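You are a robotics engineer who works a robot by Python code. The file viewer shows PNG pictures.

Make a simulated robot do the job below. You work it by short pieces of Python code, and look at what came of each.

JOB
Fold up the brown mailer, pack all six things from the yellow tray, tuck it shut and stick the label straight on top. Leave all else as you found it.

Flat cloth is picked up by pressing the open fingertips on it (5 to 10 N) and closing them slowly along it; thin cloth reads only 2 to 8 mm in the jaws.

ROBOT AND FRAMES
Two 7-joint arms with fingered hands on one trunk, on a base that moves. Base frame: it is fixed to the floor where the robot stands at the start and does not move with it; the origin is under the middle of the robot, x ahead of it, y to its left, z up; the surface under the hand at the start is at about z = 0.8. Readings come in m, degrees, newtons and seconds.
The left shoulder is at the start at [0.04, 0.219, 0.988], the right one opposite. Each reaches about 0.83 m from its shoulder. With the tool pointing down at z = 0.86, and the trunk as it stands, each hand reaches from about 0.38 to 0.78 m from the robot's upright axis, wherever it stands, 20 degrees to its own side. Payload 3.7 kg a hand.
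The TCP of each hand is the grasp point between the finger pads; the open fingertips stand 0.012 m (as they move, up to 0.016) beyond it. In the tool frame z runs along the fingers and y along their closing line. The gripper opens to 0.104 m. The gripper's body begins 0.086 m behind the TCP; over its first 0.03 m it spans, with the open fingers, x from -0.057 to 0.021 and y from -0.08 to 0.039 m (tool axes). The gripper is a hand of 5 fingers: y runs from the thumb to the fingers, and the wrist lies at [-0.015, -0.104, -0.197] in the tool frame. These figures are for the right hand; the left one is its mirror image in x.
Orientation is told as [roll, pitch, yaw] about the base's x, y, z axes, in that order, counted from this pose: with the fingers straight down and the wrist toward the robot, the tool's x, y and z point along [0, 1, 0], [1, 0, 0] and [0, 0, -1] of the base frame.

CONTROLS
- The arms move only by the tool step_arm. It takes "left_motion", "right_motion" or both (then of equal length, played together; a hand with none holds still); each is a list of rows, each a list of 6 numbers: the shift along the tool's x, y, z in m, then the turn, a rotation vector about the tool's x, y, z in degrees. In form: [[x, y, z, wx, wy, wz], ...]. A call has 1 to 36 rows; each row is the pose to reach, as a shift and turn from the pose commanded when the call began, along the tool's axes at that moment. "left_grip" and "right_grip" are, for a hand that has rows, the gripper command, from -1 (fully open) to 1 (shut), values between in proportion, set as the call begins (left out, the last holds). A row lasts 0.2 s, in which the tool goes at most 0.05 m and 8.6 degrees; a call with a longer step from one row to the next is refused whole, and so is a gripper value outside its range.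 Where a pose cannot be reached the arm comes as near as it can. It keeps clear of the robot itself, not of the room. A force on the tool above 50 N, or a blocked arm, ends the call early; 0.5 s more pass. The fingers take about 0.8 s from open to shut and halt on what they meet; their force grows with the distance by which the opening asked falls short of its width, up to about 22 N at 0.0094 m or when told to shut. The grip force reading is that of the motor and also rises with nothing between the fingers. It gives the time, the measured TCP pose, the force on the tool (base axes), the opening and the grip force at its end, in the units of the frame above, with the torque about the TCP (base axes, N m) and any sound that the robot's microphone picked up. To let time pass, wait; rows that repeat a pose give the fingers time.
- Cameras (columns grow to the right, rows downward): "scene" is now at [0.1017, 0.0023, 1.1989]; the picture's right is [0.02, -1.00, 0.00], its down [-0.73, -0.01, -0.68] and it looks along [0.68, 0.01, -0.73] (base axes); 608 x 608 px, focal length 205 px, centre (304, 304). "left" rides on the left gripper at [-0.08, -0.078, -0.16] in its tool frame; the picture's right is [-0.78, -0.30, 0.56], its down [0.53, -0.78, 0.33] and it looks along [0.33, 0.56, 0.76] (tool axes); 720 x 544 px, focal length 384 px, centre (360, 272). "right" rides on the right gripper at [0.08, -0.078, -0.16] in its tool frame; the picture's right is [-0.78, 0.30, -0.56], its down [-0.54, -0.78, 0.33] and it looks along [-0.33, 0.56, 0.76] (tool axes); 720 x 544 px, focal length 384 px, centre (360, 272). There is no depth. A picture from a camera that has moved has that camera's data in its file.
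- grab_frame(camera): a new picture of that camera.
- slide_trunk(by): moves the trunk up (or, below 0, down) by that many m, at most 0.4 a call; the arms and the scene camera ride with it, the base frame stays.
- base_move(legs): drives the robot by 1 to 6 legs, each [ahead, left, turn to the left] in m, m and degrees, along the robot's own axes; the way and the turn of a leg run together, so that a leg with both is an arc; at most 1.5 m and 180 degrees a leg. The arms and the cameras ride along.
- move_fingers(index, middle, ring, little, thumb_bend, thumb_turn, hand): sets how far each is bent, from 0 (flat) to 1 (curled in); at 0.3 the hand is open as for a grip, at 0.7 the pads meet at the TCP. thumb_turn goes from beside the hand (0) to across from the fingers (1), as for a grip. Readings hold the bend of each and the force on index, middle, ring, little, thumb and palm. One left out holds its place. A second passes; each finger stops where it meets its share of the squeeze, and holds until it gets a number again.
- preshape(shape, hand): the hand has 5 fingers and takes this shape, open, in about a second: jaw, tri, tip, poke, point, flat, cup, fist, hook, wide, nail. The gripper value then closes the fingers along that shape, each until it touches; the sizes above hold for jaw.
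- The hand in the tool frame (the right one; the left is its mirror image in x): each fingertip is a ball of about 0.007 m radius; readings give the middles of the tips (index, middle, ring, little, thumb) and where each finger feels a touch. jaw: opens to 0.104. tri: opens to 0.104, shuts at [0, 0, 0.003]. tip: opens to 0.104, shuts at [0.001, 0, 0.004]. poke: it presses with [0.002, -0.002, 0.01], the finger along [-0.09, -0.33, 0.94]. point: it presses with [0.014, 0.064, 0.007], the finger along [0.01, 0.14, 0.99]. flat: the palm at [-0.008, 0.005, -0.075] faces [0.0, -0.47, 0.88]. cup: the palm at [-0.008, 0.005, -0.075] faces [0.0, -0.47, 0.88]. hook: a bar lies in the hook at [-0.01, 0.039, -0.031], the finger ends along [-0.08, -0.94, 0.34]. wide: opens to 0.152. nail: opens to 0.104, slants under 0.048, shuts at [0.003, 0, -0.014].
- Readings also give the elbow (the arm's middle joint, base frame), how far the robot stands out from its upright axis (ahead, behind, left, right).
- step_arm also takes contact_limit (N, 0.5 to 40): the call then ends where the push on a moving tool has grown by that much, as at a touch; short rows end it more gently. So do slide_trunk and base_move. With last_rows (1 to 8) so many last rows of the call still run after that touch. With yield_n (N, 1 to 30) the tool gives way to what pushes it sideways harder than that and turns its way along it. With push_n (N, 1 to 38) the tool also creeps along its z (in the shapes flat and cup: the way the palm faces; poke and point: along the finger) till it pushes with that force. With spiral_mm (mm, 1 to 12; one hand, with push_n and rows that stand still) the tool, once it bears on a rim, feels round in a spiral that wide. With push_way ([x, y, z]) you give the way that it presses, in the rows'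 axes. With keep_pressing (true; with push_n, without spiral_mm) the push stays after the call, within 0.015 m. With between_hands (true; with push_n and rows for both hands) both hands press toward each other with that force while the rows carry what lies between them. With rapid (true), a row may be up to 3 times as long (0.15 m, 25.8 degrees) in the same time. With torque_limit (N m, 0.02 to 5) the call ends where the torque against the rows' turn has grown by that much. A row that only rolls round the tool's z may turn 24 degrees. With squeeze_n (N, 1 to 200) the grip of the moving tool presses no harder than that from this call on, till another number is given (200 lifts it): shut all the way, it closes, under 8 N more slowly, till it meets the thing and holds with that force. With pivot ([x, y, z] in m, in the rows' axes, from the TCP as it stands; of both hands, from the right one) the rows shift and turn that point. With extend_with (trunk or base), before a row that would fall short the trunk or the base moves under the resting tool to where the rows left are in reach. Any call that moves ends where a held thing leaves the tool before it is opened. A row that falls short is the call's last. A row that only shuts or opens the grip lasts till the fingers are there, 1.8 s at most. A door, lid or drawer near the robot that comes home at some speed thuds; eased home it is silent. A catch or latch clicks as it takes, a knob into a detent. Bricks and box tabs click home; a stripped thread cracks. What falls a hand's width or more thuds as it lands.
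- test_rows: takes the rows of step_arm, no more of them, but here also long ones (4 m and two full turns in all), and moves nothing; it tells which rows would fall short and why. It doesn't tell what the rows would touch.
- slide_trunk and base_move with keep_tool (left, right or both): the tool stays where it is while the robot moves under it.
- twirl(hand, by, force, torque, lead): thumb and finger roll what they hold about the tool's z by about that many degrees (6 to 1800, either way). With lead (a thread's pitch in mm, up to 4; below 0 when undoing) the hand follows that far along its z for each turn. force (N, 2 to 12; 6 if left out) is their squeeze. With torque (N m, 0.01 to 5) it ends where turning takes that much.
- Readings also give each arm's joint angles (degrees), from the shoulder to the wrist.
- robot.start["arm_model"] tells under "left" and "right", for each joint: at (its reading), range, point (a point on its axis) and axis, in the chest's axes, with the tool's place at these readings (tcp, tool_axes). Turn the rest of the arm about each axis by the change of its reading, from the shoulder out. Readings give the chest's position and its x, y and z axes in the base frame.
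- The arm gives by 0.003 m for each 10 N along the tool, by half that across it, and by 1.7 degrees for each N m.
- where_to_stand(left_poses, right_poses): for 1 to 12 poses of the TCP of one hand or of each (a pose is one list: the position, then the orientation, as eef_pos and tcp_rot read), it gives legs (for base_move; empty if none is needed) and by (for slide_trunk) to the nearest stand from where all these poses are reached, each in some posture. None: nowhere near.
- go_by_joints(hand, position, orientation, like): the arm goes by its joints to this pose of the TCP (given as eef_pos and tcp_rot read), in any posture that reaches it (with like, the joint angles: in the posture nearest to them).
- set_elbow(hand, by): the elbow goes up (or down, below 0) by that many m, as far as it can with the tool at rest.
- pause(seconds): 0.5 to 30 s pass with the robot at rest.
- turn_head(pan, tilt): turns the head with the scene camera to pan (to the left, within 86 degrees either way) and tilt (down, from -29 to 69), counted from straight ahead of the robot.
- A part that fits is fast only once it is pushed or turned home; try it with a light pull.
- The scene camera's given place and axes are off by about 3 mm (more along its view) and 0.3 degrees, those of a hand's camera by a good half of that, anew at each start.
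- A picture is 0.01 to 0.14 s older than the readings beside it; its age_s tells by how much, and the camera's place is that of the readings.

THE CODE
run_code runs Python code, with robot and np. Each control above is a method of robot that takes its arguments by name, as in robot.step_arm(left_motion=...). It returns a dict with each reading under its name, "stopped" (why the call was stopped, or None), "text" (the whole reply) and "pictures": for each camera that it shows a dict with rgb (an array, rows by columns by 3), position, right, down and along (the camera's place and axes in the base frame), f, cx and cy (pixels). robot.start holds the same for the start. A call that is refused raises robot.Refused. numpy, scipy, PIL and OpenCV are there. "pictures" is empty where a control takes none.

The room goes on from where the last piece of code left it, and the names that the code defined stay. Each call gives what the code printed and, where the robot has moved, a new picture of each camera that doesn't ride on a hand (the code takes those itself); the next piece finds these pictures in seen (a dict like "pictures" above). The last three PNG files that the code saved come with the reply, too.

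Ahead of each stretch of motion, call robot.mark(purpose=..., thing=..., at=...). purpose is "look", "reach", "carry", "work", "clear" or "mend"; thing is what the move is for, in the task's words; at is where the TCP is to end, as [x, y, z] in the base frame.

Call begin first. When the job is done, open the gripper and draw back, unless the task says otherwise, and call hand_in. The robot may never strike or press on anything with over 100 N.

Request:
begin()

```text
The code runs in /workdir/runs/start0.
time_s: 0.0
left_eef_pos: [0.4103, 0.2621, 0.9167]
left_tcp_rot: [-0.1, 0.0, 0.0]
left_ft_force: [0.3, -0.2, 1.0]
left_ft_torque: [0.0, -0.01, 0.0]
left_width: 0.1037
left_gripper_force: 0.0
left_shape: jaw
left_bend: [0.3, 0.3, 0.3, 0.3, 0.3, 0.97]
left_finger forces: [0.1, 0.1, 0.0, 0.1, 0.0, 0.0]
left_fingertips: [[-0.0062, 0.0584, 0.0033], [0.0111, 0.0583, 0.0035], [0.0278, 0.0604, 0.0002], [0.0423, 0.0564, -0.0189], [-0.0004, -0.0589, 0.0025]]
left_joint angles: [67.9, 60.3, -33.4, 129.2, 70.6, -106.4, 52.4]
left_elbow: [0.2001, 0.4889, 0.9439]
right_eef_pos: [0.5957, -0.1256, 0.9294]
right_tcp_rot: [0.0, 0.2, 0.0]
right_ft_force: [-0.4, -0.4, 0.1]
right_ft_torque: [0.03, 0.0, 0.0]
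right_width: 0.1034
right_gripper_force: 0.1
right_shape: jaw
right_bend: [0.3, 0.3, 0.3, 0.3, 0.3, 0.97]
right_finger forces: [0.0, 0.1, 0.1, 0.1, 0.0, 0.0]
right_fingertips: [[0.0059, 0.0583, 0.0034], [-0.0111, 0.0588, 0.0041], [-0.0277, 0.0585, -0.0002], [-0.0439, 0.0566, -0.0192], [-0.0003, -0.059, 0.002]]
right_joint angles: [90.9, 27.8, -64.7, 84.9, -121.9, 92.8, -130.9]
right_elbow: [0.3302, -0.3522, 1.002]
trunk travel left (down, up): [-0.225, 0.246]
robot x, y, heading: [-0.001, -0.004, 0.1]
stands out: [0.672, 0.428, 0.568, 0.428]
chest position: [0.0012, 0.0011, 0.9875]
chest axes: [[1.0, 0.0, -0.0016], [0.0, 1.0, -0.0008], [0.0016, 0.0008, 1.0]]
head pan, tilt: [0.9, 46.8]
at 0 s; pictures: scene
```

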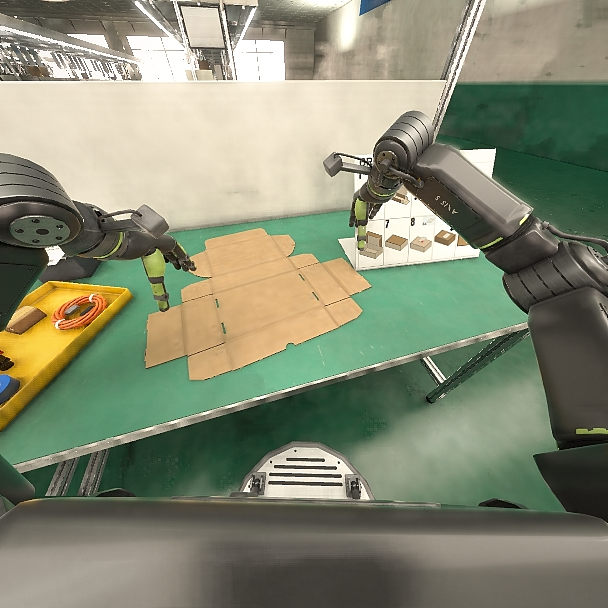

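```python
from PIL import Image
import json
print(robot.start.keys())
print(robot.start['text'])
print(robot.start['arm_model'])
def save(p,name,scale=1,crop=None):
    im=Image.fromarray(p['rgb'])
    if crop: im=im.crop(crop)
    if scale!=1: im=im.resize((int(im.width*scale),int(im.height*scale)),Image.LANCZOS)
    im.save(name)
S0=robot.grab_frame(camera='scene')['pictures']['scene']
L0=robot.grab_frame(camera='left')['pictures']['left']
R0=robot.grab_frame(camera='right')['pictures']['right']
for p in (S0,L0,R0): print({k:v for k,v in p.items() if k!='rgb'})
save(S0,'s.png',3,(0,130,520,450))
save(L0,'l.png',1.5);save(R0,'r.png',1.5)
```

```text
dict_keys(['stopped', 'text', 'time_s', 'left_eef_pos', 'left_tcp_rot', 'left_ft_force', 'left_ft_torque', 'left_width', 'left_gripper_force', 'left_shape', 'left_bend', 'left_finger forces', 'left_fingertips', 'left_joint angles', 'left_elbow', 'right_eef_pos', 'right_tcp_rot', 'right_ft_force', 'right_ft_torque', 'right_width', 'right_gripper_force', 'right_shape', 'right_bend', 'right_finger forces', 'right_fingertips', 'right_joint angles', 'right_elbow', 'trunk travel left (down, up)', 'robot x, y, heading', 'stands out', 'chest position', 'chest axes', 'head pan, tilt', 'pictures', 'arm_model'])
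time_s: 0.0
left_eef_pos: [0.4103, 0.2621, 0.9167]
left_tcp_rot: [-0.1, 0.0, 0.0]
left_ft_force: [0.3, -0.2, 1.0]
left_ft_torque: [0.0, -0.01, 0.0]
left_width: 0.1037
left_gripper_force: 0.0
left_shape: jaw
left_bend: [0.3, 0.3, 0.3, 0.3, 0.3, 0.97]
left_finger forces: [0.1, 0.1, 0.0, 0.1, 0.0, 0.0]
left_fingertips: [[-0.0062, 0.0584, 0.0033], [0.0111, 0.0583, 0.0035], [0.0278, 0.0604, 0.0002], [0.0423, 0.0564, -0.0189], [-0.0004, -0.0589, 0.0025]]
left_joint angles: [67.9, 60.3, -33.4, 129.2, 70.6, -106.4, 52.4]
left_elbow: [0.2001, 0.4889, 0.9439]
right_eef_pos: [0.5957, -0.1256, 0.9294]
right_tcp_rot: [0.0, 0.2, 0.0]
right_ft_force: [-0.4, -0.4, 0.1]
right_ft_torque: [0.03, 0.0, 0.0]
right_width: 0.1034
right_gripper_force: 0.1
right_shape: jaw
right_bend: [0.3, 0.3, 0.3, 0.3, 0.3, 0.97]
right_finger forces: [0.0, 0.1, 0.1, 0.1, 0.0, 0.0]
right_fingertips: [[0.0059, 0.0583, 0.0034], [-0.0111, 0.0588, 0.0041], [-0.0277, 0.0585, -0.0002], [-0.0439, 0.0566, -0.0192], [-0.0003, -0.059, 0.002]]
right_joint angles: [90.9, 27.8, -64.7, 84.9, -121.9, 92.8, -130.9]
right_elbow: [0.3302, -0.3522, 1.002]
trunk travel left (down, up): [-0.225, 0.246]
robot x, y, heading: [-0.001, -0.004, 0.1]
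stands out: [0.672, 0.428, 0.568, 0.428]
chest position: [0.0012, 0.0011, 0.9875]
chest axes: [[1.0, 0.0, -0.0016], [0.0, 1.0, -0.0008], [0.0016, 0.0008, 1.0]]
head pan, tilt: [0.9, 46.8]
{'left': {'at': [67.89, 60.31, -33.36, 129.22, 70.65, -106.44, 52.44], 'range': [[-66.0, 170.0], [-23.0, 147.0], [-147.0, 147.0], [2.0, 144.0], [-164.0, 164.0], [-115.0, 115.0], [-172.0, 172.0]], 'point': [[0.0384, 0.1498, 0.0008], [0.0384, 0.2183, 0.0008], [0.0821, 0.301, -0.0168], [0.1992, 0.4885, -0.046], [0.2435, 0.4272, 0.0128], [0.3023, 0.2757, 0.1279], [0.3355, 0.2758, 0.084]], 'axis': [[0.0, -1.0, -0.0008], [0.3749, -0.0007, 0.9271], [-0.4591, -0.8689, 0.185], [0.4664, -0.413, -0.7822], [-0.2954, 0.7608, -0.5779], [-0.6321, -0.6091, -0.4789], [-0.6035, -0.0006, 0.7974]], 'slides': [False, False, False, False, False, False, False], 'tcp': [0.4072, 0.2609, -0.0691], 'tool_axes': [[0.0, 1.0, 0.0008], [1.0, 0.0, 0.0021], [0.0021, 0.0008, -1.0]]}, 'right': {'at': [90.88, 27.83, -64.68, 84.88, -121.92, 92.84, -130.93], 'range': [[-66.0, 170.0], [-23.0, 147.0], [-147.0, 147.0], [2.0, 144.0], [-164.0, 164.0], [-115.0, 115.0], [-172.0, 172.0]], 'point': [[0.0384, -0.1514, 0.0005], [0.0384, -0.2199, 0.0005], [0.1226, -0.2644, 0.0019], [0.3272, -0.352, 0.0138], [0.3902, -0.2921, 0.0541], [0.4881, -0.1419, 0.1407], [0.5213, -0.1419, 0.0969]], 'axis': [[0.0, -1.0, -0.0008], [0.017, 0.0008, -0.9999], [0.8842, -0.4668, 0.0147], [-0.215, -0.379, 0.9001], [0.4919, 0.7542, 0.435], [-0.6024, 0.6555, -0.4554], [0.6035, 0.0007, -0.7974]], 'slides': [False, False, False, False, False, False, False], 'tcp': [0.5929, -0.1267, -0.0563], 'tool_axes': [[0.0, 1.0, 0.0009], [1.0, 0.0, 0.0021], [0.0021, 0.0009, -1.0]]}}
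{'position': array([0.1017, 0.0023, 1.1989]), 'right': array([ 1.610e-02, -9.999e-01,  8.000e-04]), 'down': array([-0.7305, -0.0123, -0.6828]), 'along': array([ 0.6828,  0.0104, -0.7306]), 'f': 205.1, 'cx': 304.0, 'cy': 304.0, 'age_s': 0.108}
{'position': array([0.3321, 0.1841, 1.0762]), 'right': array([-0.2976, -0.7768, -0.5549]), 'down': array([-0.7771,  0.5347, -0.3319]), 'along': array([ 0.5546,  0.3325, -0.7628]), 'f': 384.0, 'cx': 360.0, 'cy': 272.0, 'age_s': 0.102}
{'position': array([ 0.5173, -0.0445,  1.0907]), 'right': array([ 0.2974, -0.7748,  0.5578]), 'down': array([-0.7759, -0.5365, -0.3318]), 'along': array([ 0.5564, -0.3341, -0.7608]), 'f': 384.0, 'cx': 360.0, 'cy': 272.0, 'age_s': 0.093}
at 0 s; pictures: s.png, l.png, r.png
```

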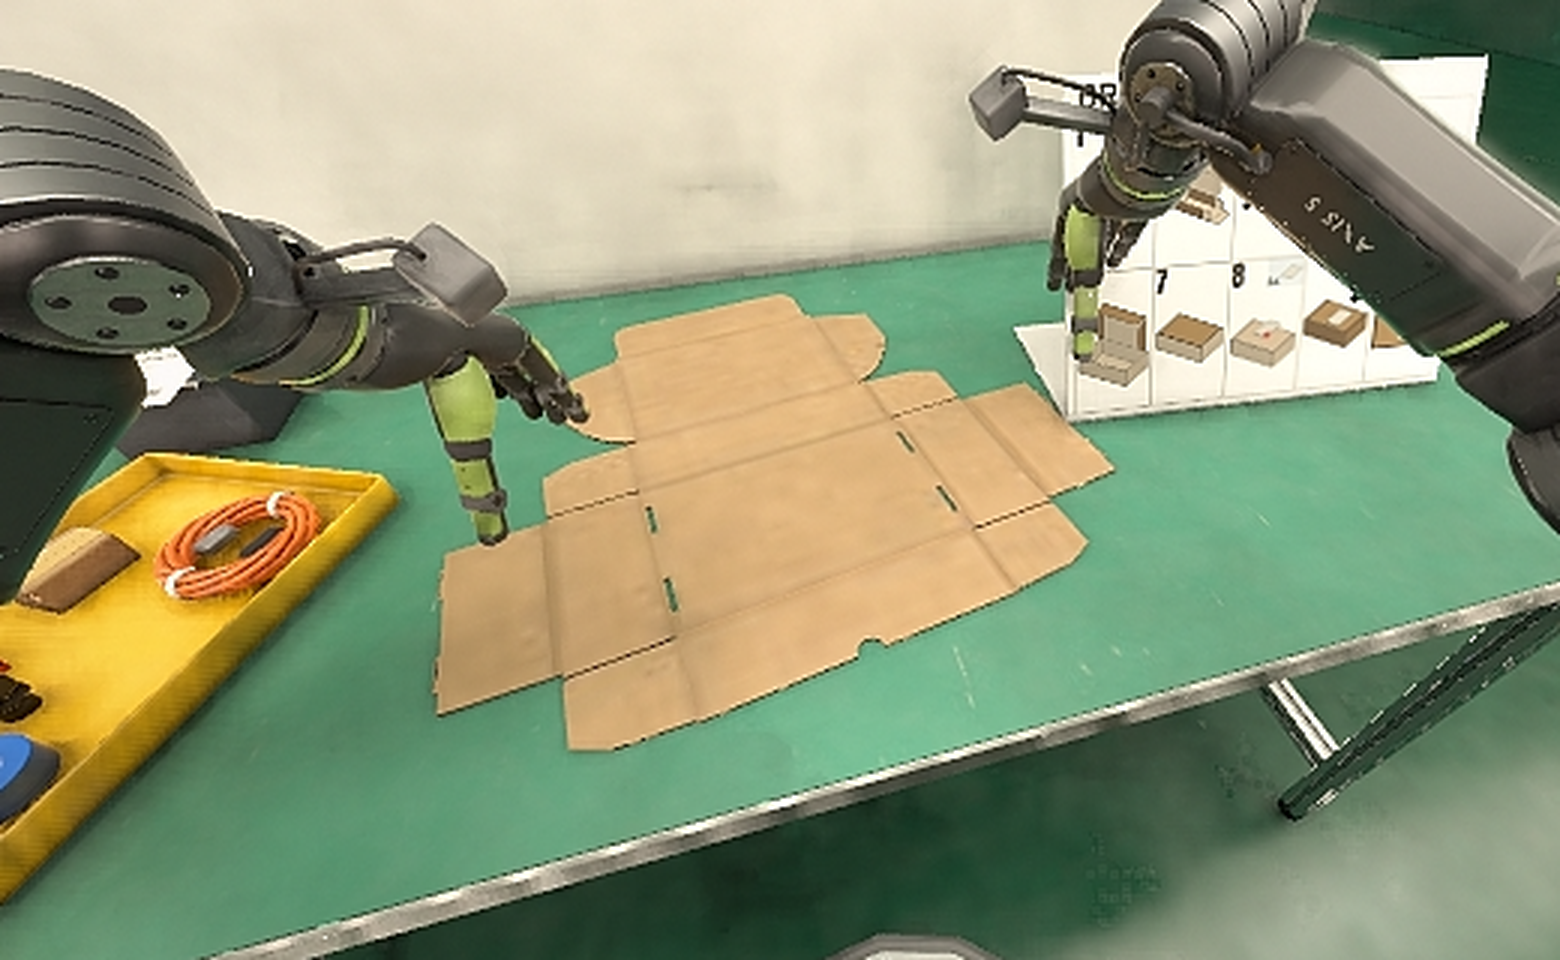

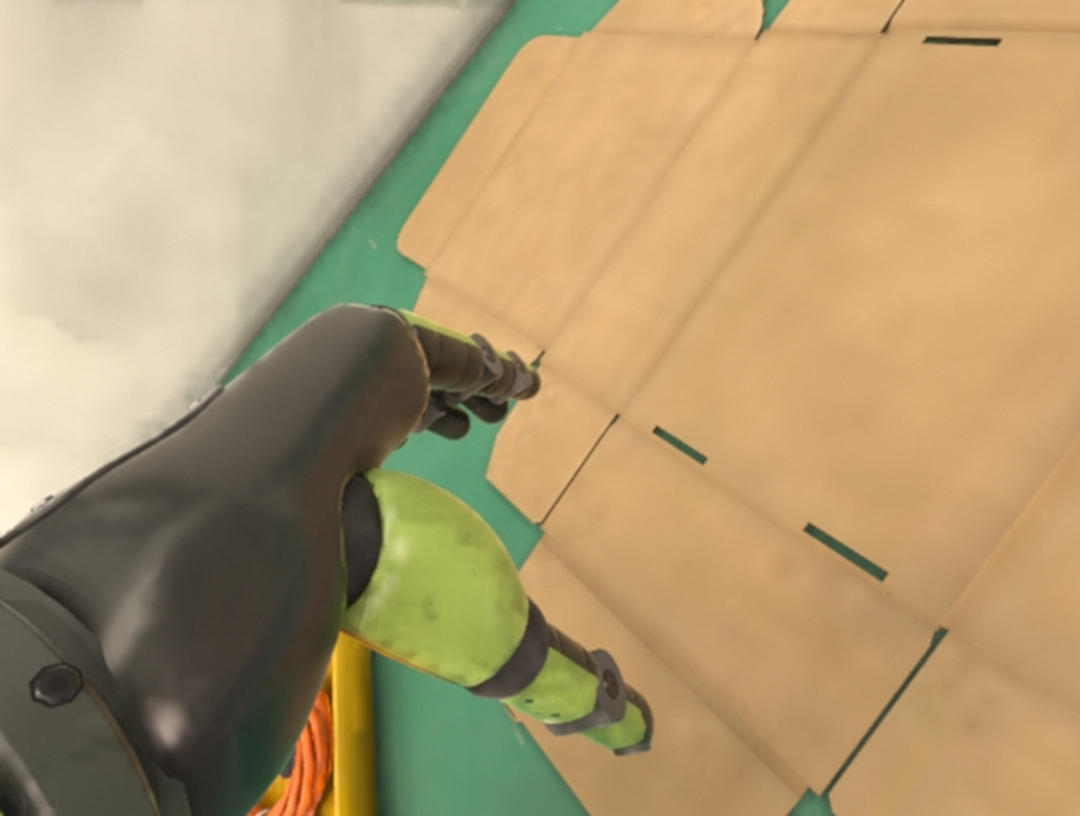

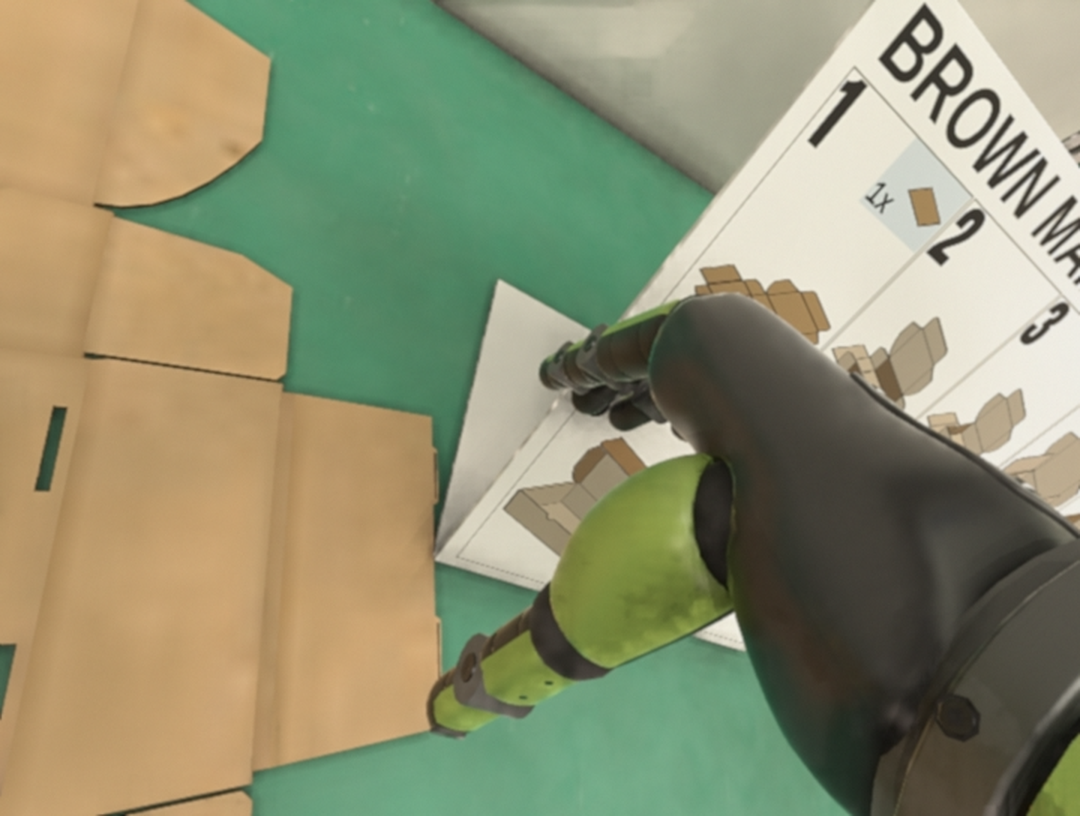

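```python
import cv2
def proj(p,X):
    X=np.asarray(X,float); d=X-p['position']
    z=d@p['along']
    return np.stack([p['cx']+p['f']*(d@p['right'])/z, p['cy']+p['f']*(d@p['down'])/z],-1)
def ray(p,u,v):
    d=p['along']+p['right']*(u-p['cx'])/p['f']+p['down']*(v-p['cy'])/p['f']
    return d/np.linalg.norm(d)
def hit(p,u,v,z):
    d=ray(p,u,v); t=(z-p['position'][2])/d[2]; return p['position']+t*d
def tri(obs):
    A=np.zeros((3,3));b=np.zeros(3)
    for p,u,v in obs:
        d=ray(p,u,v);M=np.eye(3)-np.outer(d,d);A+=M;b+=M@p['position']
    X=np.linalg.solve(A,b)
    return X,[np.round(proj(p,X)-[u,v],1) for p,u,v in obs]
def ortho(p,z,x0,x1,y0,y1,res=0.001,grid=0.05):
    xs=np.arange(x1,x0,-res);ys=np.arange(y1,y0,-res)
    X,Y=np.meshgrid(xs,ys,indexing='ij')
    P=np.stack([X,Y,np.full_like(X,z)],-1)
    uv=proj(p,P).astype(np.float32)
    bad=((P-p['position'])@p['along'])<0.01
    uv[bad]=-10
    im=cv2.remap(p['rgb'],uv[...,0]-0.5,uv[...,1]-0.5,cv2.INTER_CUBIC)
    if grid:
        for x in np.arange(np.ceil(x0/grid)*grid,x1,grid):
            r=int(round((x1-x)/res)); 
            for c in range(0,im.shape[1],6): im[min(r,im.shape[0]-1),c]=(0,0,255)
            cv2.putText(im,'%.2f'%x,(0,r),0,0.4,(255,0,0),1)
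        for y in np.arange(np.ceil(y0/grid)*grid,y1,grid):
            c=int(round((y1-y)/res))
            im[::6,min(c,im.shape[1]-1)]=(0,0,255)
            cv2.putText(im,'%.2f'%y,(c,12),0,0.4,(255,0,0),1)
    return im
# triangulate slots
print(tri([(S0,650/3,130+519/3),(L0,680/1.5,445/1.5)]))
print(tri([(S0,671/3,130+594/3),(L0,846/1.5,552/1.5)]))
print(tri([(S0,905/3,130+441/3),(L0,962/1.5,41/1.5),(R0,51/1.5,449/1.5)]))
print(tri([(L0,962/1.5,41/1.5),(R0,51/1.5,449/1.5)]))
for n,p in (('s',S0),('l',L0),('r',R0)):
    Image.fromarray(ortho(p,0.8,0.15,1.05,-0.45,0.8,0.001)).save(n+'.png')
```

```text
(array([0.45544106, 0.23233202, 0.81794127]), [array([-0.9,  0.6]), array([ 1. , -3.3])])
(array([0.38026217, 0.19432527, 0.81423551]), [array([-1.1,  0.6]), array([ 1.6, -4.2])])
(array([0.57256573, 0.01863771, 0.80649483]), [array([-0.7,  1.3]), array([-2. , -6.5]), array([1.3, 2.5])])
(array([0.57265734, 0.01960932, 0.80168471]), [array([-3.4, -0.3]), array([0.4, 3.7])])
at 0 s; pictures: s.png, l.png, r.png
```

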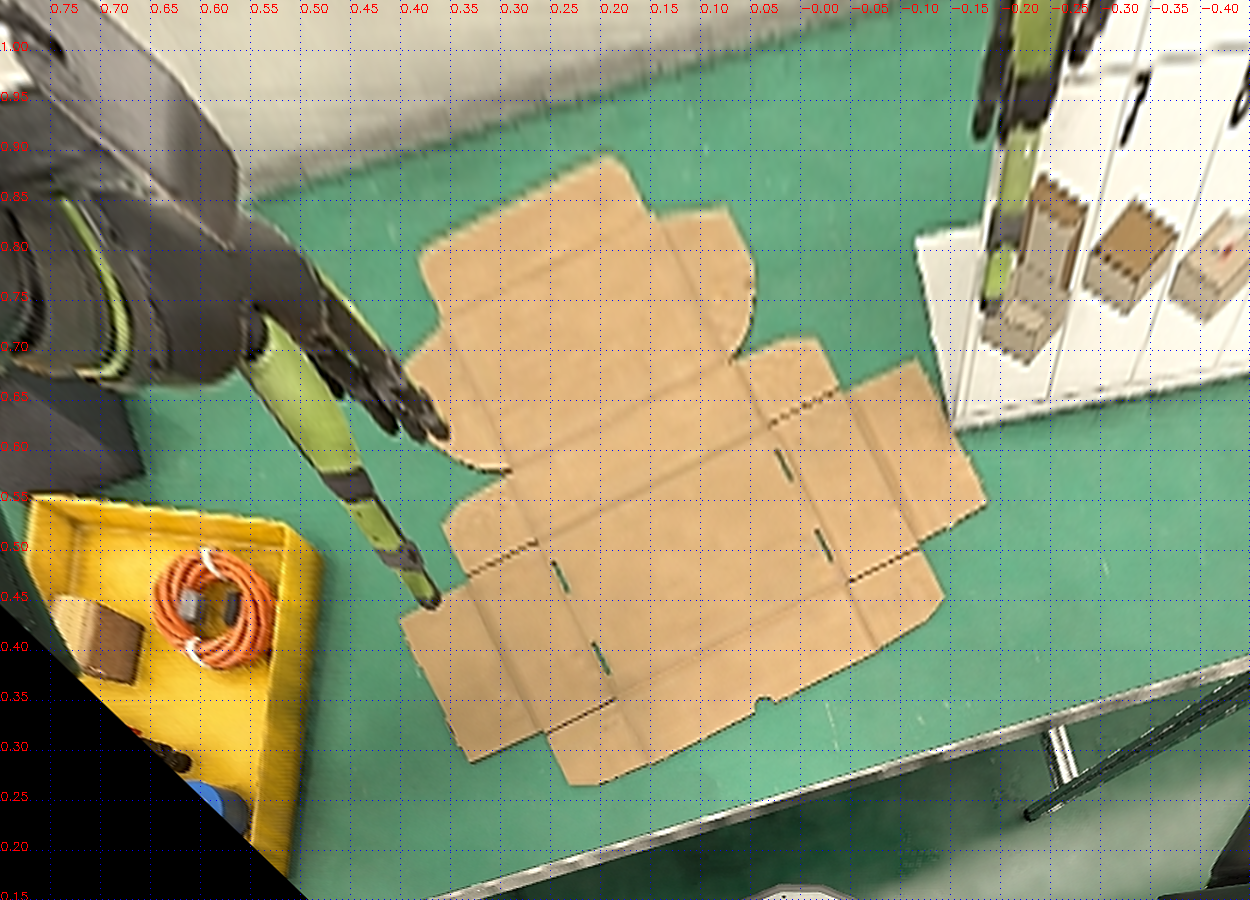

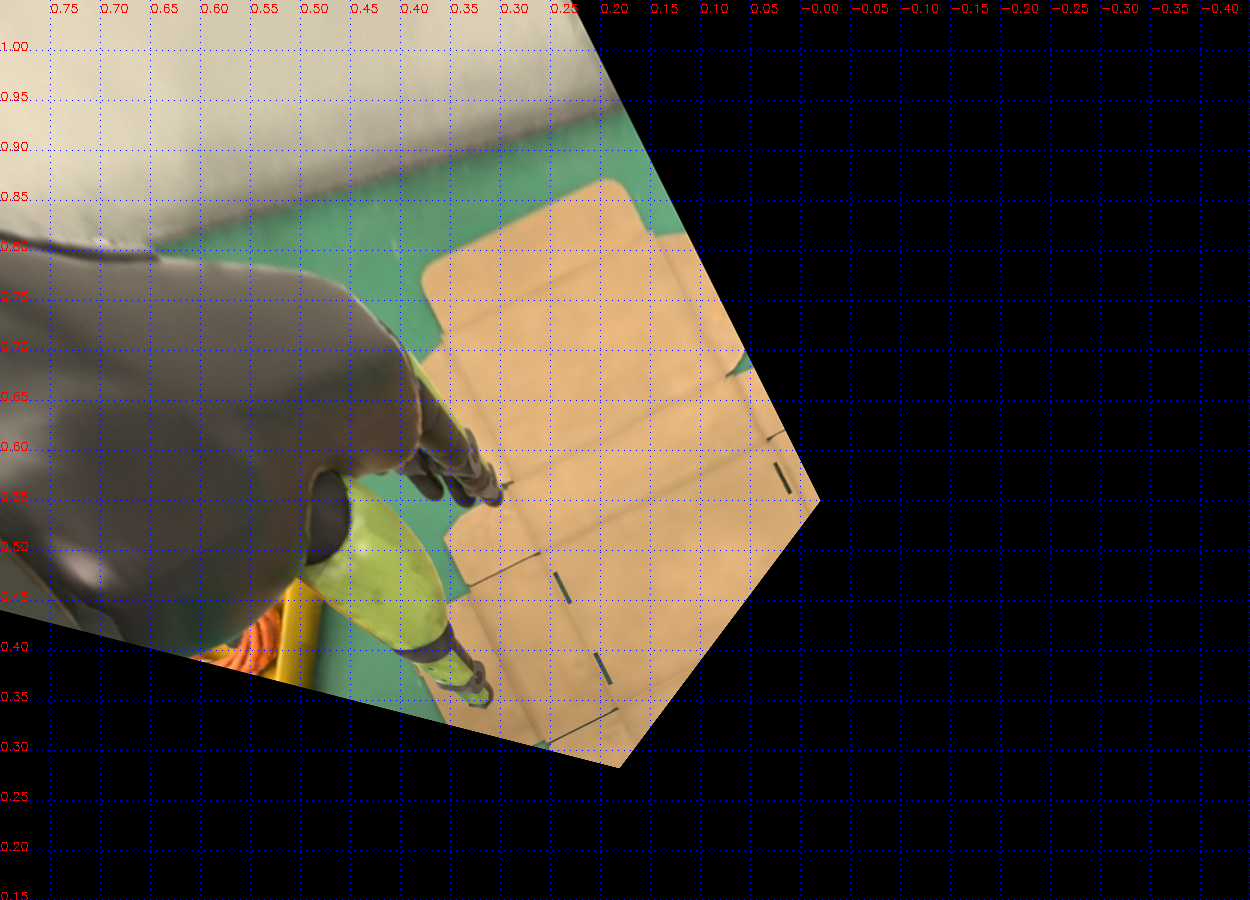

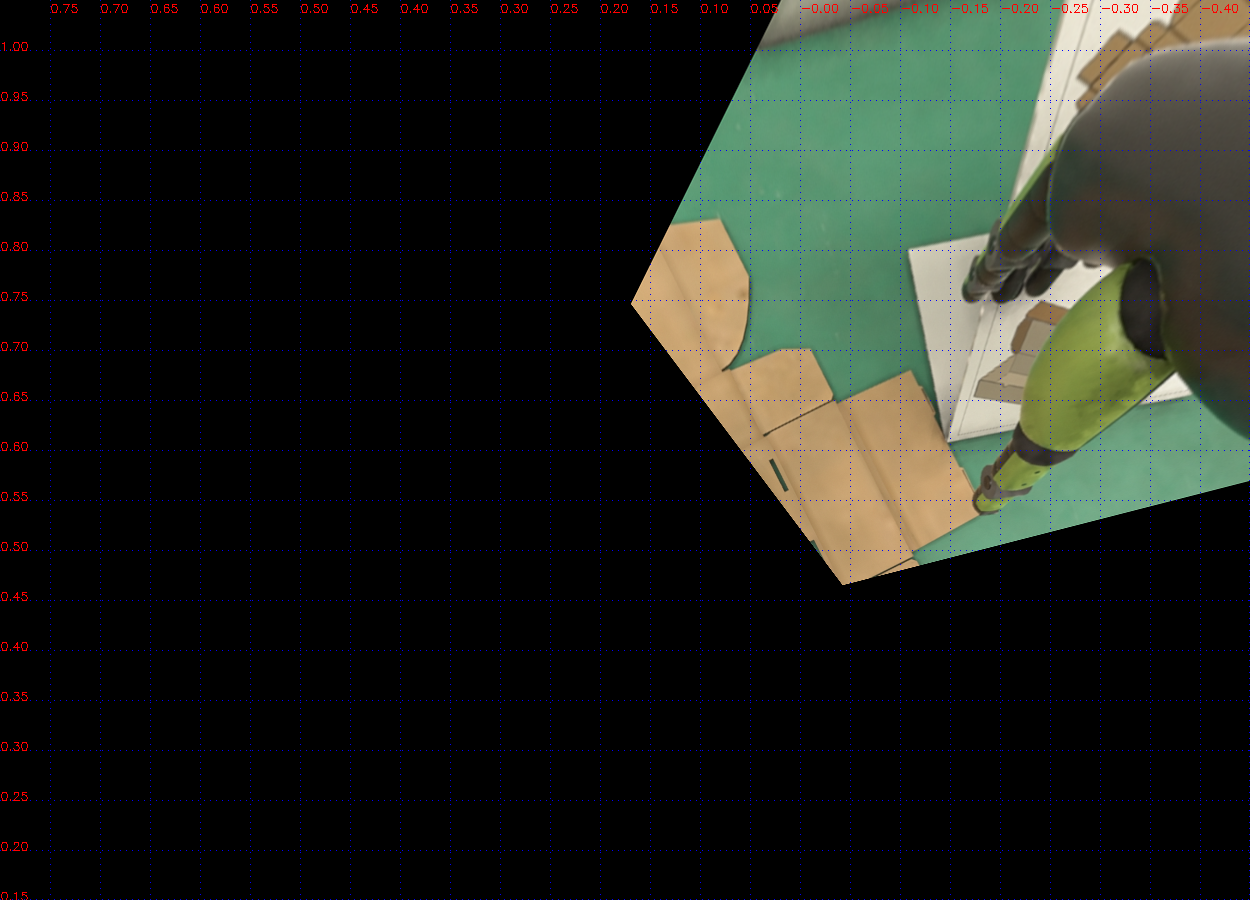

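```python
save(R0,'r.png',4,(0,0,340,544))
save(L0,'l.png',3,(240,0,720,544))
save(S0,'s.png',6,(130,215,390,395))
```

```text
at 0 s; pictures: l.png, s.png
```

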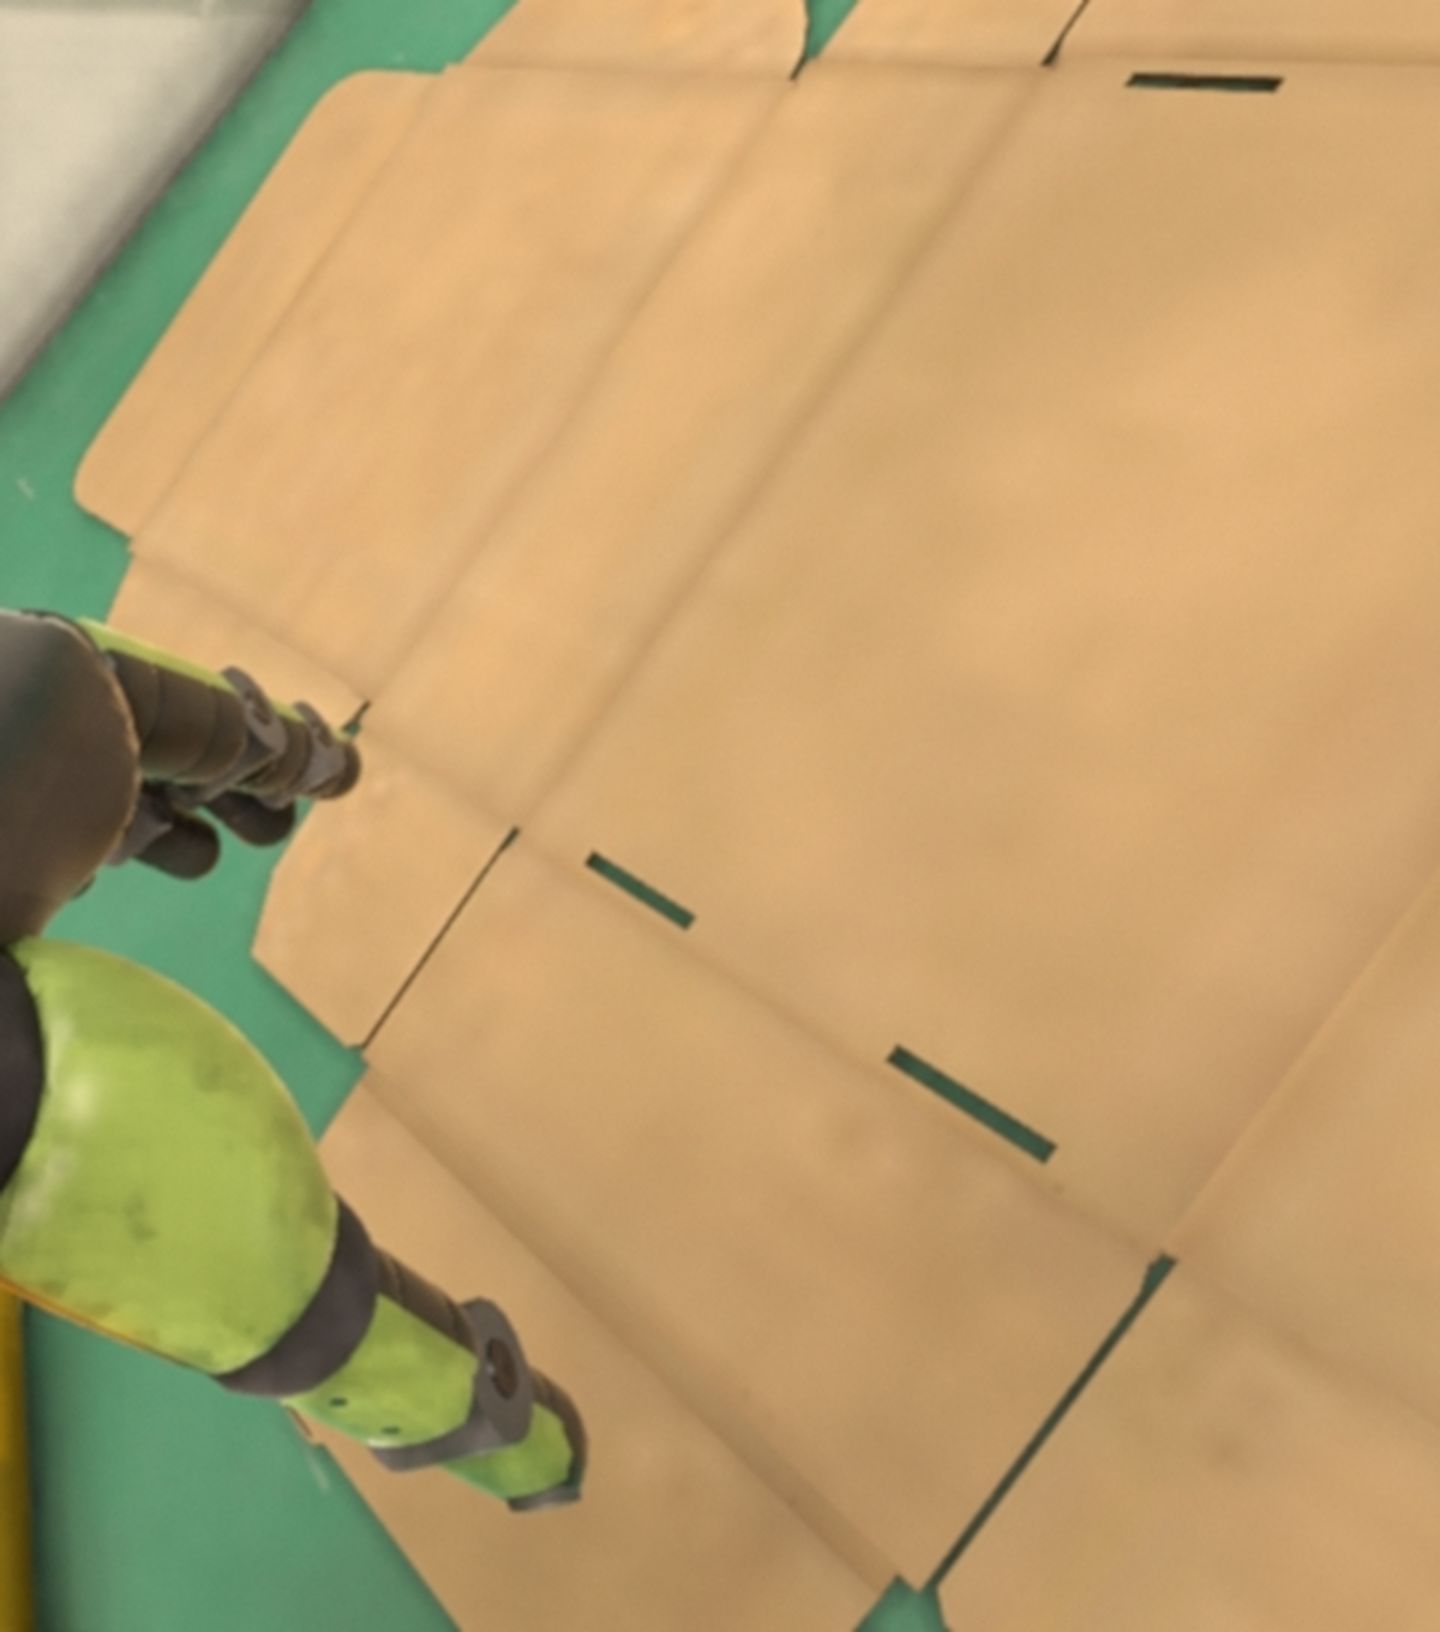

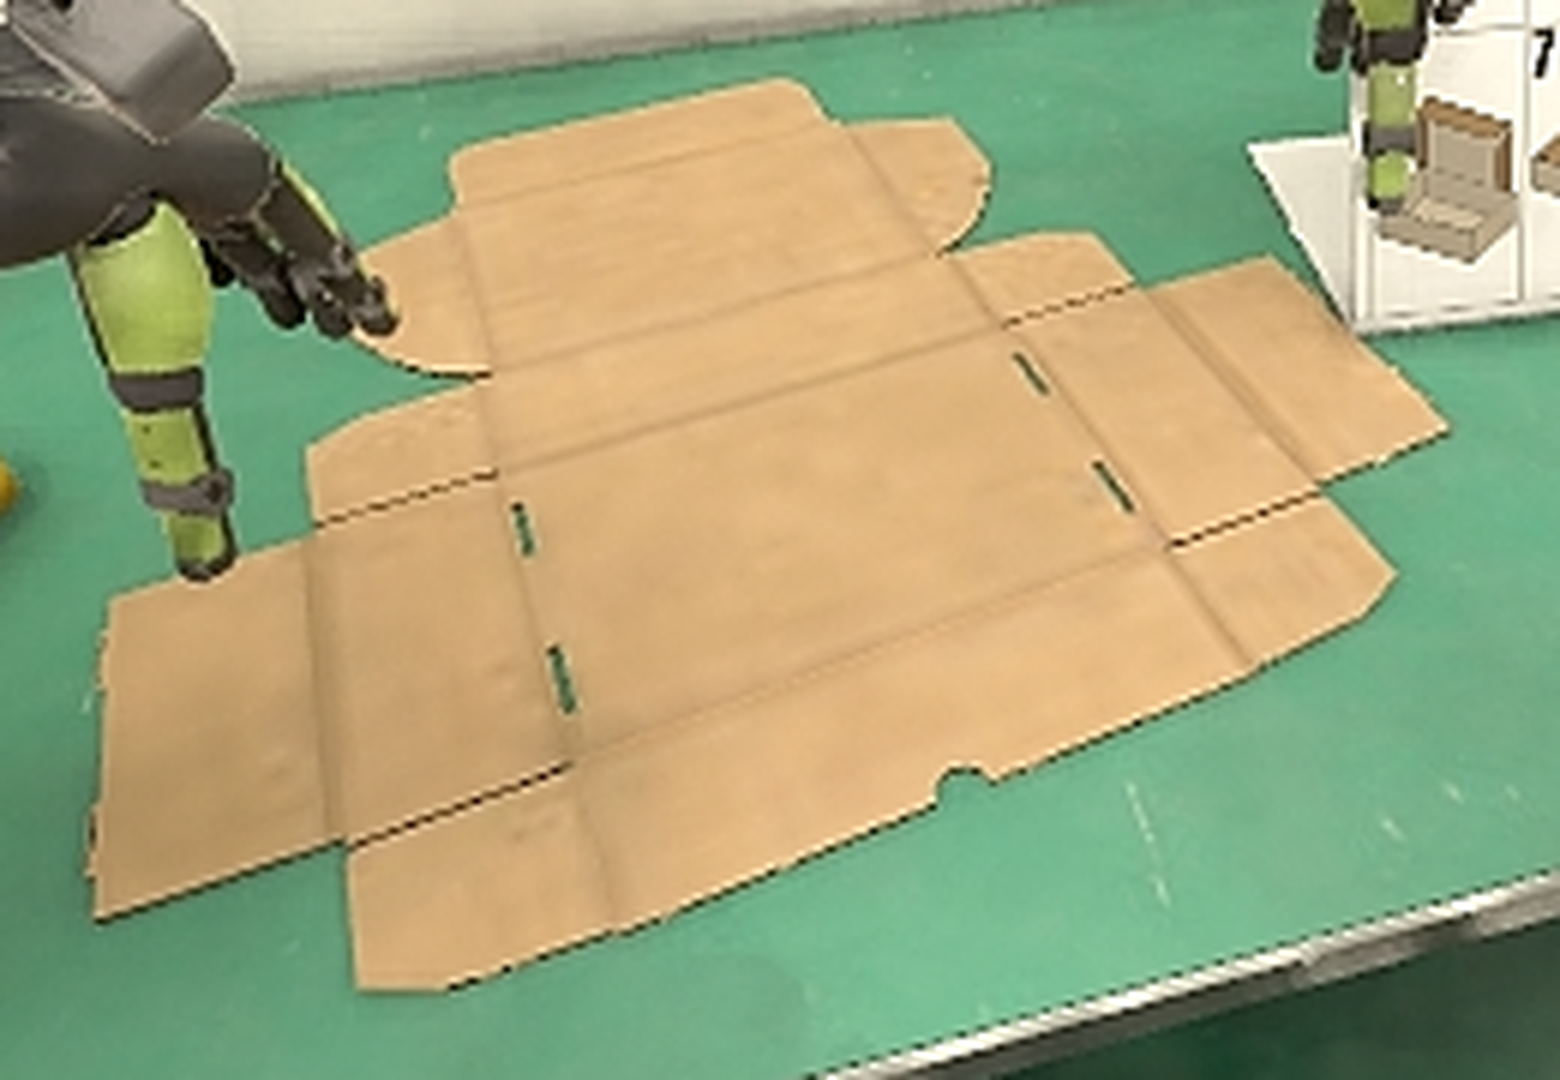

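```python
save(R0,'r1.png',4,(0,0,340,280))
save(R0,'r2.png',4,(0,230,340,544))
```

```text
at 0 s; pictures: r1.png, r2.png
```

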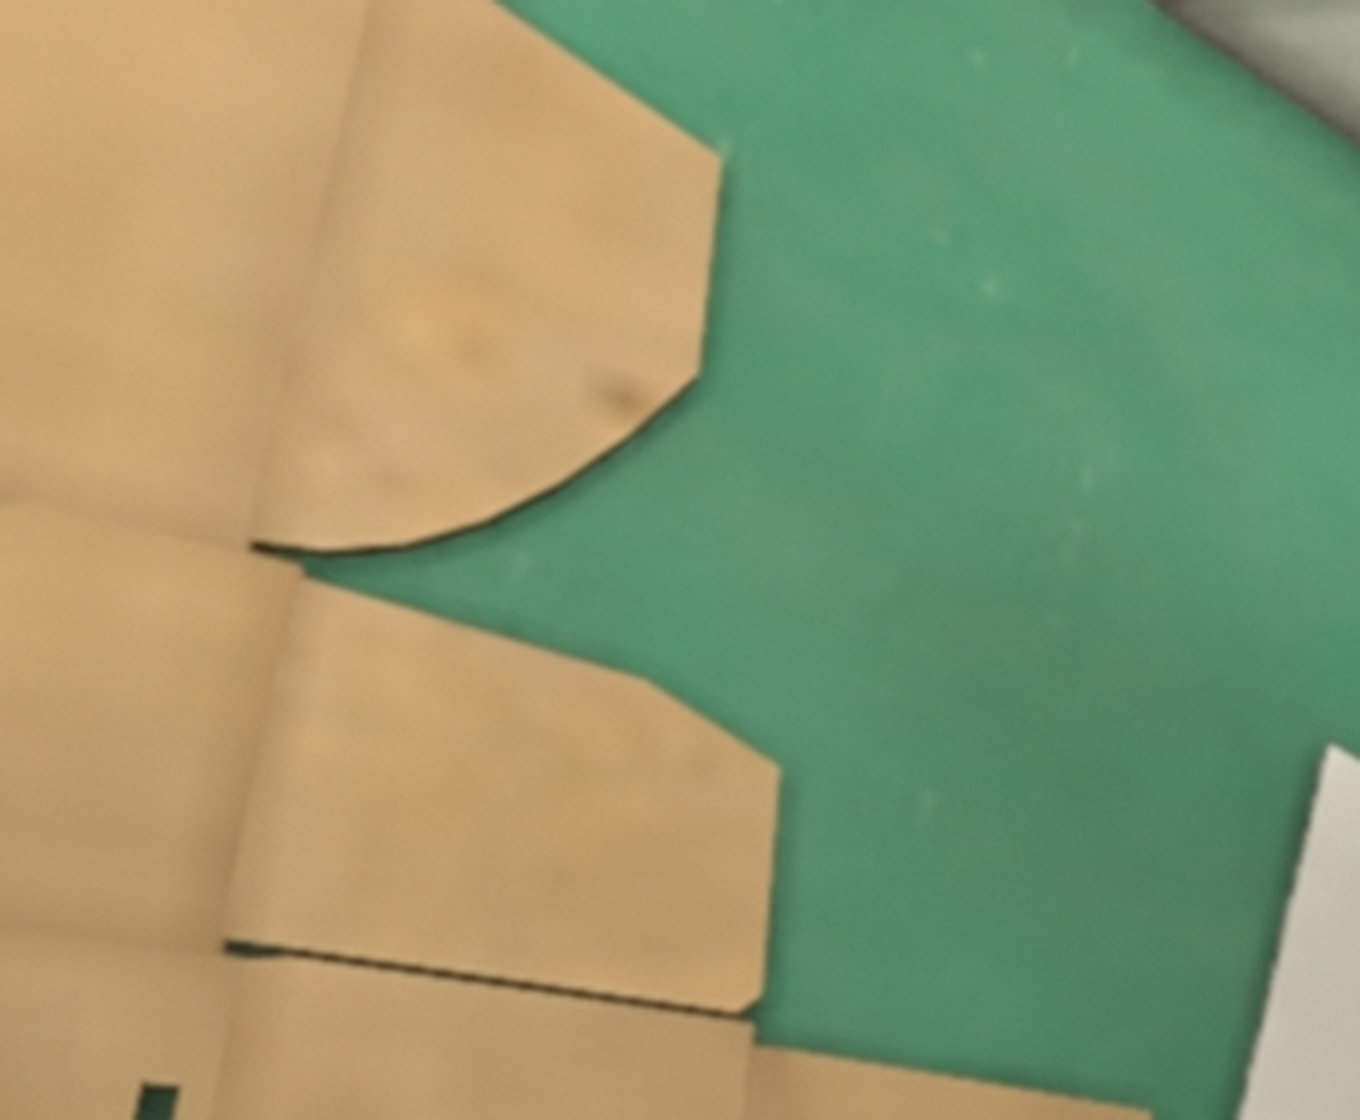

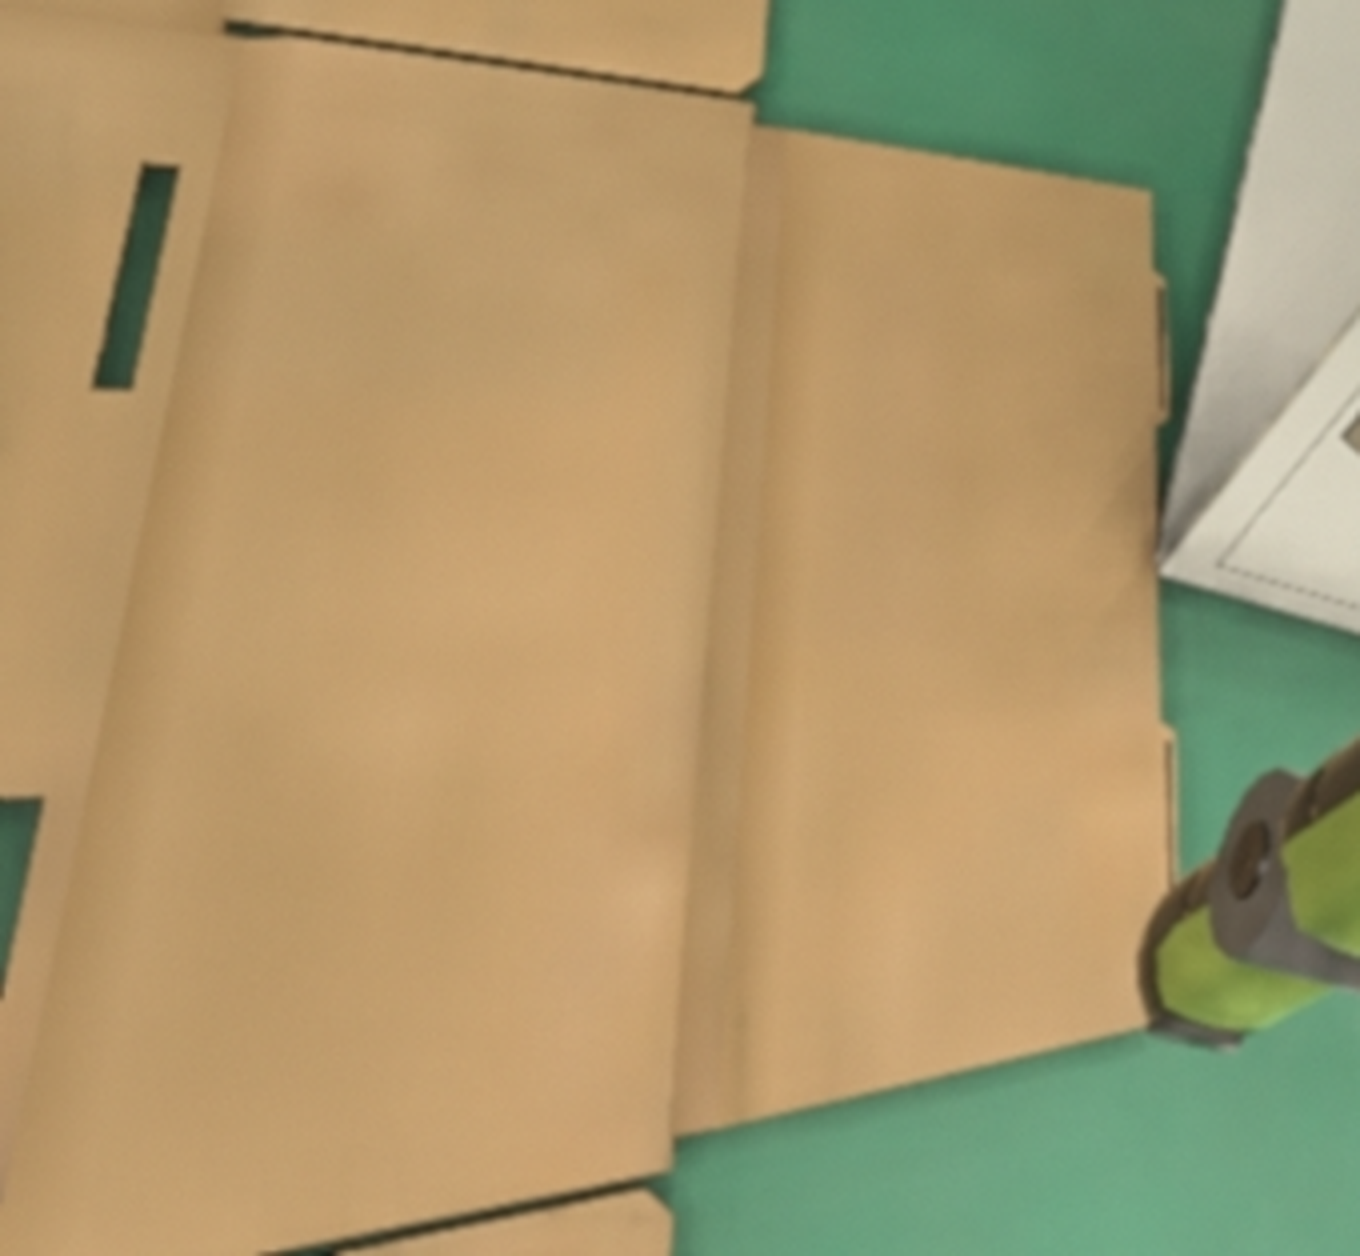

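```python
from scipy.optimize import least_squares
from scipy.spatial.transform import Rotation as Rot
sS=lambda x,y:(130+x/6,215+y/6)
sL=lambda x,y:(240+x/3,y/3)
sR1=lambda x,y:(x/4,y/4)
sR2=lambda x,y:(x/4,230+y/4)
# name:(Xparam,sx,Yparam,side, flat?)
O=[]
def add(cam,f,lst):
    for n,s,x,y in lst: O.append((cam,n,s)+f(x,y))
add(0,sS,[('sbb',1,518,505),('sbf',1,529,556),('sfb',1,553,647),('sff',1,570,713),('sbb',-1,1017,354),('sbf',-1,1046,394),('sfb',-1,1096,462),('sff',-1,1131,512),
('cb',1,498,473),('cf',1,572,765),('cb',-1,1004,324),('cf',-1,1168,546),('ob',1,315,527),('of',1,345,848),('ob',-1,1137,287),('of',-1,1322,492),
('ib',1,110,602),('if',1,95,918),('ib',-1,1272,257),('if',-1,1449,430),('ef',1,358,990),('ef',-1,1397,573),('ef2',1,447,991),('ef2',-1,1362,614),('fw',1,620,934),('fw',-1,1252,672),
('eb',1,307,449),('eb',-1,1097,235),('lh',1,490,376),('lh',-1,940,254),('lf',1,456,210),('lf',-1,842,126),('d1',-1,950,120),('d2',-1,990,168)])
add(1,sL,[('sbb',1,590,858),('sbf',1,691,923),('sfb',1,892,1052),('sff',1,1051,1155),('sbb',-1,1130,80),('sbf',-1,1280,85),('cb',1,517,830),('cf',1,1168,1258),('cb',-1,1047,65),('ob',1,362,1052),('of',1,922,1590),('eb',1,251,953),('lh',1,368,703),('lh',-1,793,79),('lf',1,130,545),('lf',-1,447,68)])
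add(2,sR2,[('sbb',-1,161,165),('sbf',-1,113,388),('cb',-1,226,27),('ob',-1,754,101),('of',-1,672,1170),('ib',-1,1151,191),('if',-1,1168,1022)])
add(2,sR1,[('eb',-1,781,767),('lh',-1,250,546),('d1',-1,722,158),('d2',-1,699,376)])
mirror={'sff':'sbb','sfb':'sbf','cf':'cb','of':'ob','if':'ib','ef':'eb'}
init={'sbb':(0.06,0.122),'sbf':(0.03,0.122),'cb':(0.087,0.13),'ob':(0.087,0.205),'ib':(0.083,0.285),'eb':(0.145,0.205),'ef2':(-0.16,0.18),'fw':(-0.16,0.13),'lh':(0.16,0.125),'lf':(0.33,0.125),'d1':(0.31,0.19),'d2':(0.25,0.19)}
names=list(init)
hk=sorted({(n,s) for _,n,s,_,_ in O if n not in('sbb','sbf','sfb','sff','cb','cf')})
cams=[S0,L0,R0]
def adj(p,e):
    Rm=Rot.from_rotvec(e[3:]).as_matrix()
    q=dict(p);q['position']=p['position']+e[:3]
    for k in('right','down','along'): q[k]=Rm@p[k]
    return q
def unpack(x):
    pose=x[:4];E=x[4:22].reshape(3,6);XY=dict(zip(names,x[22:22+2*len(names)].reshape(-1,2)));H=dict(zip(hk,x[22+2*len(names):]))
    return pose,E,XY,H
def res(x):
    pose,E,XY,H=unpack(x);r=[]
    C=[adj(c,e) for c,e in zip(cams,E)]
    c,s_=np.cos(pose[3]),np.sin(pose[3])
    for ci,n,s,u,v in O:
        X,Y=XY[mirror.get(n,n)]
        if n in mirror:X=-X
        Y*=s
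        P=np.array([pose[0]+c*X-s_*Y,pose[1]+s_*X+c*Y,pose[2]+H.get((n,s),0)])
        r+=list((proj(C[ci],P)-[u,v])/(0.4 if ci==0 else 0.7))
    r+=list((E/np.array([[.003]*3+[.005]*3,[.002]*3+[.003]*3,[.002]*3+[.003]*3])).ravel())
    r+=[h/0.03 for h in H.values()]
    return np.array(r)
x0=np.r_[0.47,0.11,0.803,0.47,np.zeros(18),np.array([init[n] for n in names]).ravel(),np.zeros(len(hk))]
sol=least_squares(res,x0)
pose,E,XY,H=unpack(sol.x)
sd=np.sqrt(np.diag(np.linalg.inv(sol.jac.T@sol.jac)))
print(pose,np.degrees(pose[3]),sd[:4]);print(np.round(E[:,:3]*1000,1),np.round(np.degrees(E[:,3:]),2))
for n in names:print(n,np.round(XY[n]*1000,1))
for k,s in zip(hk,sd[-len(hk):]):print(k,round(H[k]*1000,1),round(s*1000,1))
print(np.round(sol.fun[:2*len(O)],1))
```

```text
[0.47827337 0.10872892 0.80521461 0.46554677] 26.67386514380334 [0.00161677 0.00146079 0.00257366 0.00210828]
[[-1.2 -1.4 -3.2]
 [ 1.7  1.3  2.4]
 [-1.1 -0.6 -1. ]] [[ 0.29  0.04  0.37]
 [-0.16 -0.12  0.02]
 [ 0.02  0.03 -0.11]]
sbb [ 61.7 122.1]
sbf [ 27.4 122.2]
cb [ 85.9 126.3]
ob [ 85.9 204.3]
ib [ 78.1 283.4]
eb [141.1 205.4]
ef2 [-151.9  180.3]
fw [-156.6  124.9]
lh [161.  118.5]
lf [323.2 116.2]
d1 [298.1 184. ]
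d2 [234.2 184.1]
('d1', -1) -3.2 3.7
('d2', -1) -3.5 3.3
('eb', -1) -0.3 1.4
('eb', 1) 0.4 1.2
('ef', -1) 0.9 1.8
('ef', 1) -1.8 1.8
('ef2', -1) -1.1 3.9
('ef2', 1) -5.3 4.9
('fw', -1) -2.8 4.0
('fw', 1) -5.4 4.6
('ib', -1) 0.2 1.3
('ib', 1) -0.6 1.4
('if', -1) 0.1 1.4
('if', 1) -0.0 1.4
('lf', -1) -1.7 1.6
('lf', 1) -0.6 1.8
('lh', -1) -0.7 0.9
('lh', 1) -0.5 1.2
('ob', -1) -0.2 1.2
('ob', 1) 0.2 1.0
('of', -1) -0.6 1.5
('of', 1) -0.2 1.3
[-0.3 -0.3  0.6  0.   0.3  0.3  0.1 -0.5 -0.2  0.1  0.   0.2  0.6  1.2
  0.7  0.7  0.5 -0.  -0.3 -0.   0.2  0.5  0.   0.5  0.1 -0.2  0.6 -0.3
  0.3 -0.1 -0.8  0.2  1.1 -1.  -0.5  0.7 -0.2 -0.2  1.2 -0.3  0.  -0.
  0.2  0.1  0.  -0.   0.   0.   0.  -0.   0.   0.  -0.9 -0.  -1.8 -0.5
  1.  -0.9 -1.7  0.3 -0.9  0.2 -2.1 -0.8  0.5  0.3  0.7  0.4 -0.2 -0.1
  0.4  0.5  0.2  0.5 -0.3 -0.4 -0.1 -0.2  0.1  0.2  0.1 -0.4 -0.4 -0.6
 -0.5 -1.1 -0.3  1.3 -0.2  0.   0.1  0.8  0.5 -0.2  0.2 -0.4  0.   0.2
  0.8  0.2  0.  -0.  -0.   0.2  0.2 -0.5  0.1  0.2 -0.3  0.8 -0.   0.2
 -0.4 -0.8 -0.4  0.1  0.8  0.2 -0.1 -0.2 -0.1 -0.2]
at 0 s; pictures: none, as the robot has not moved
```

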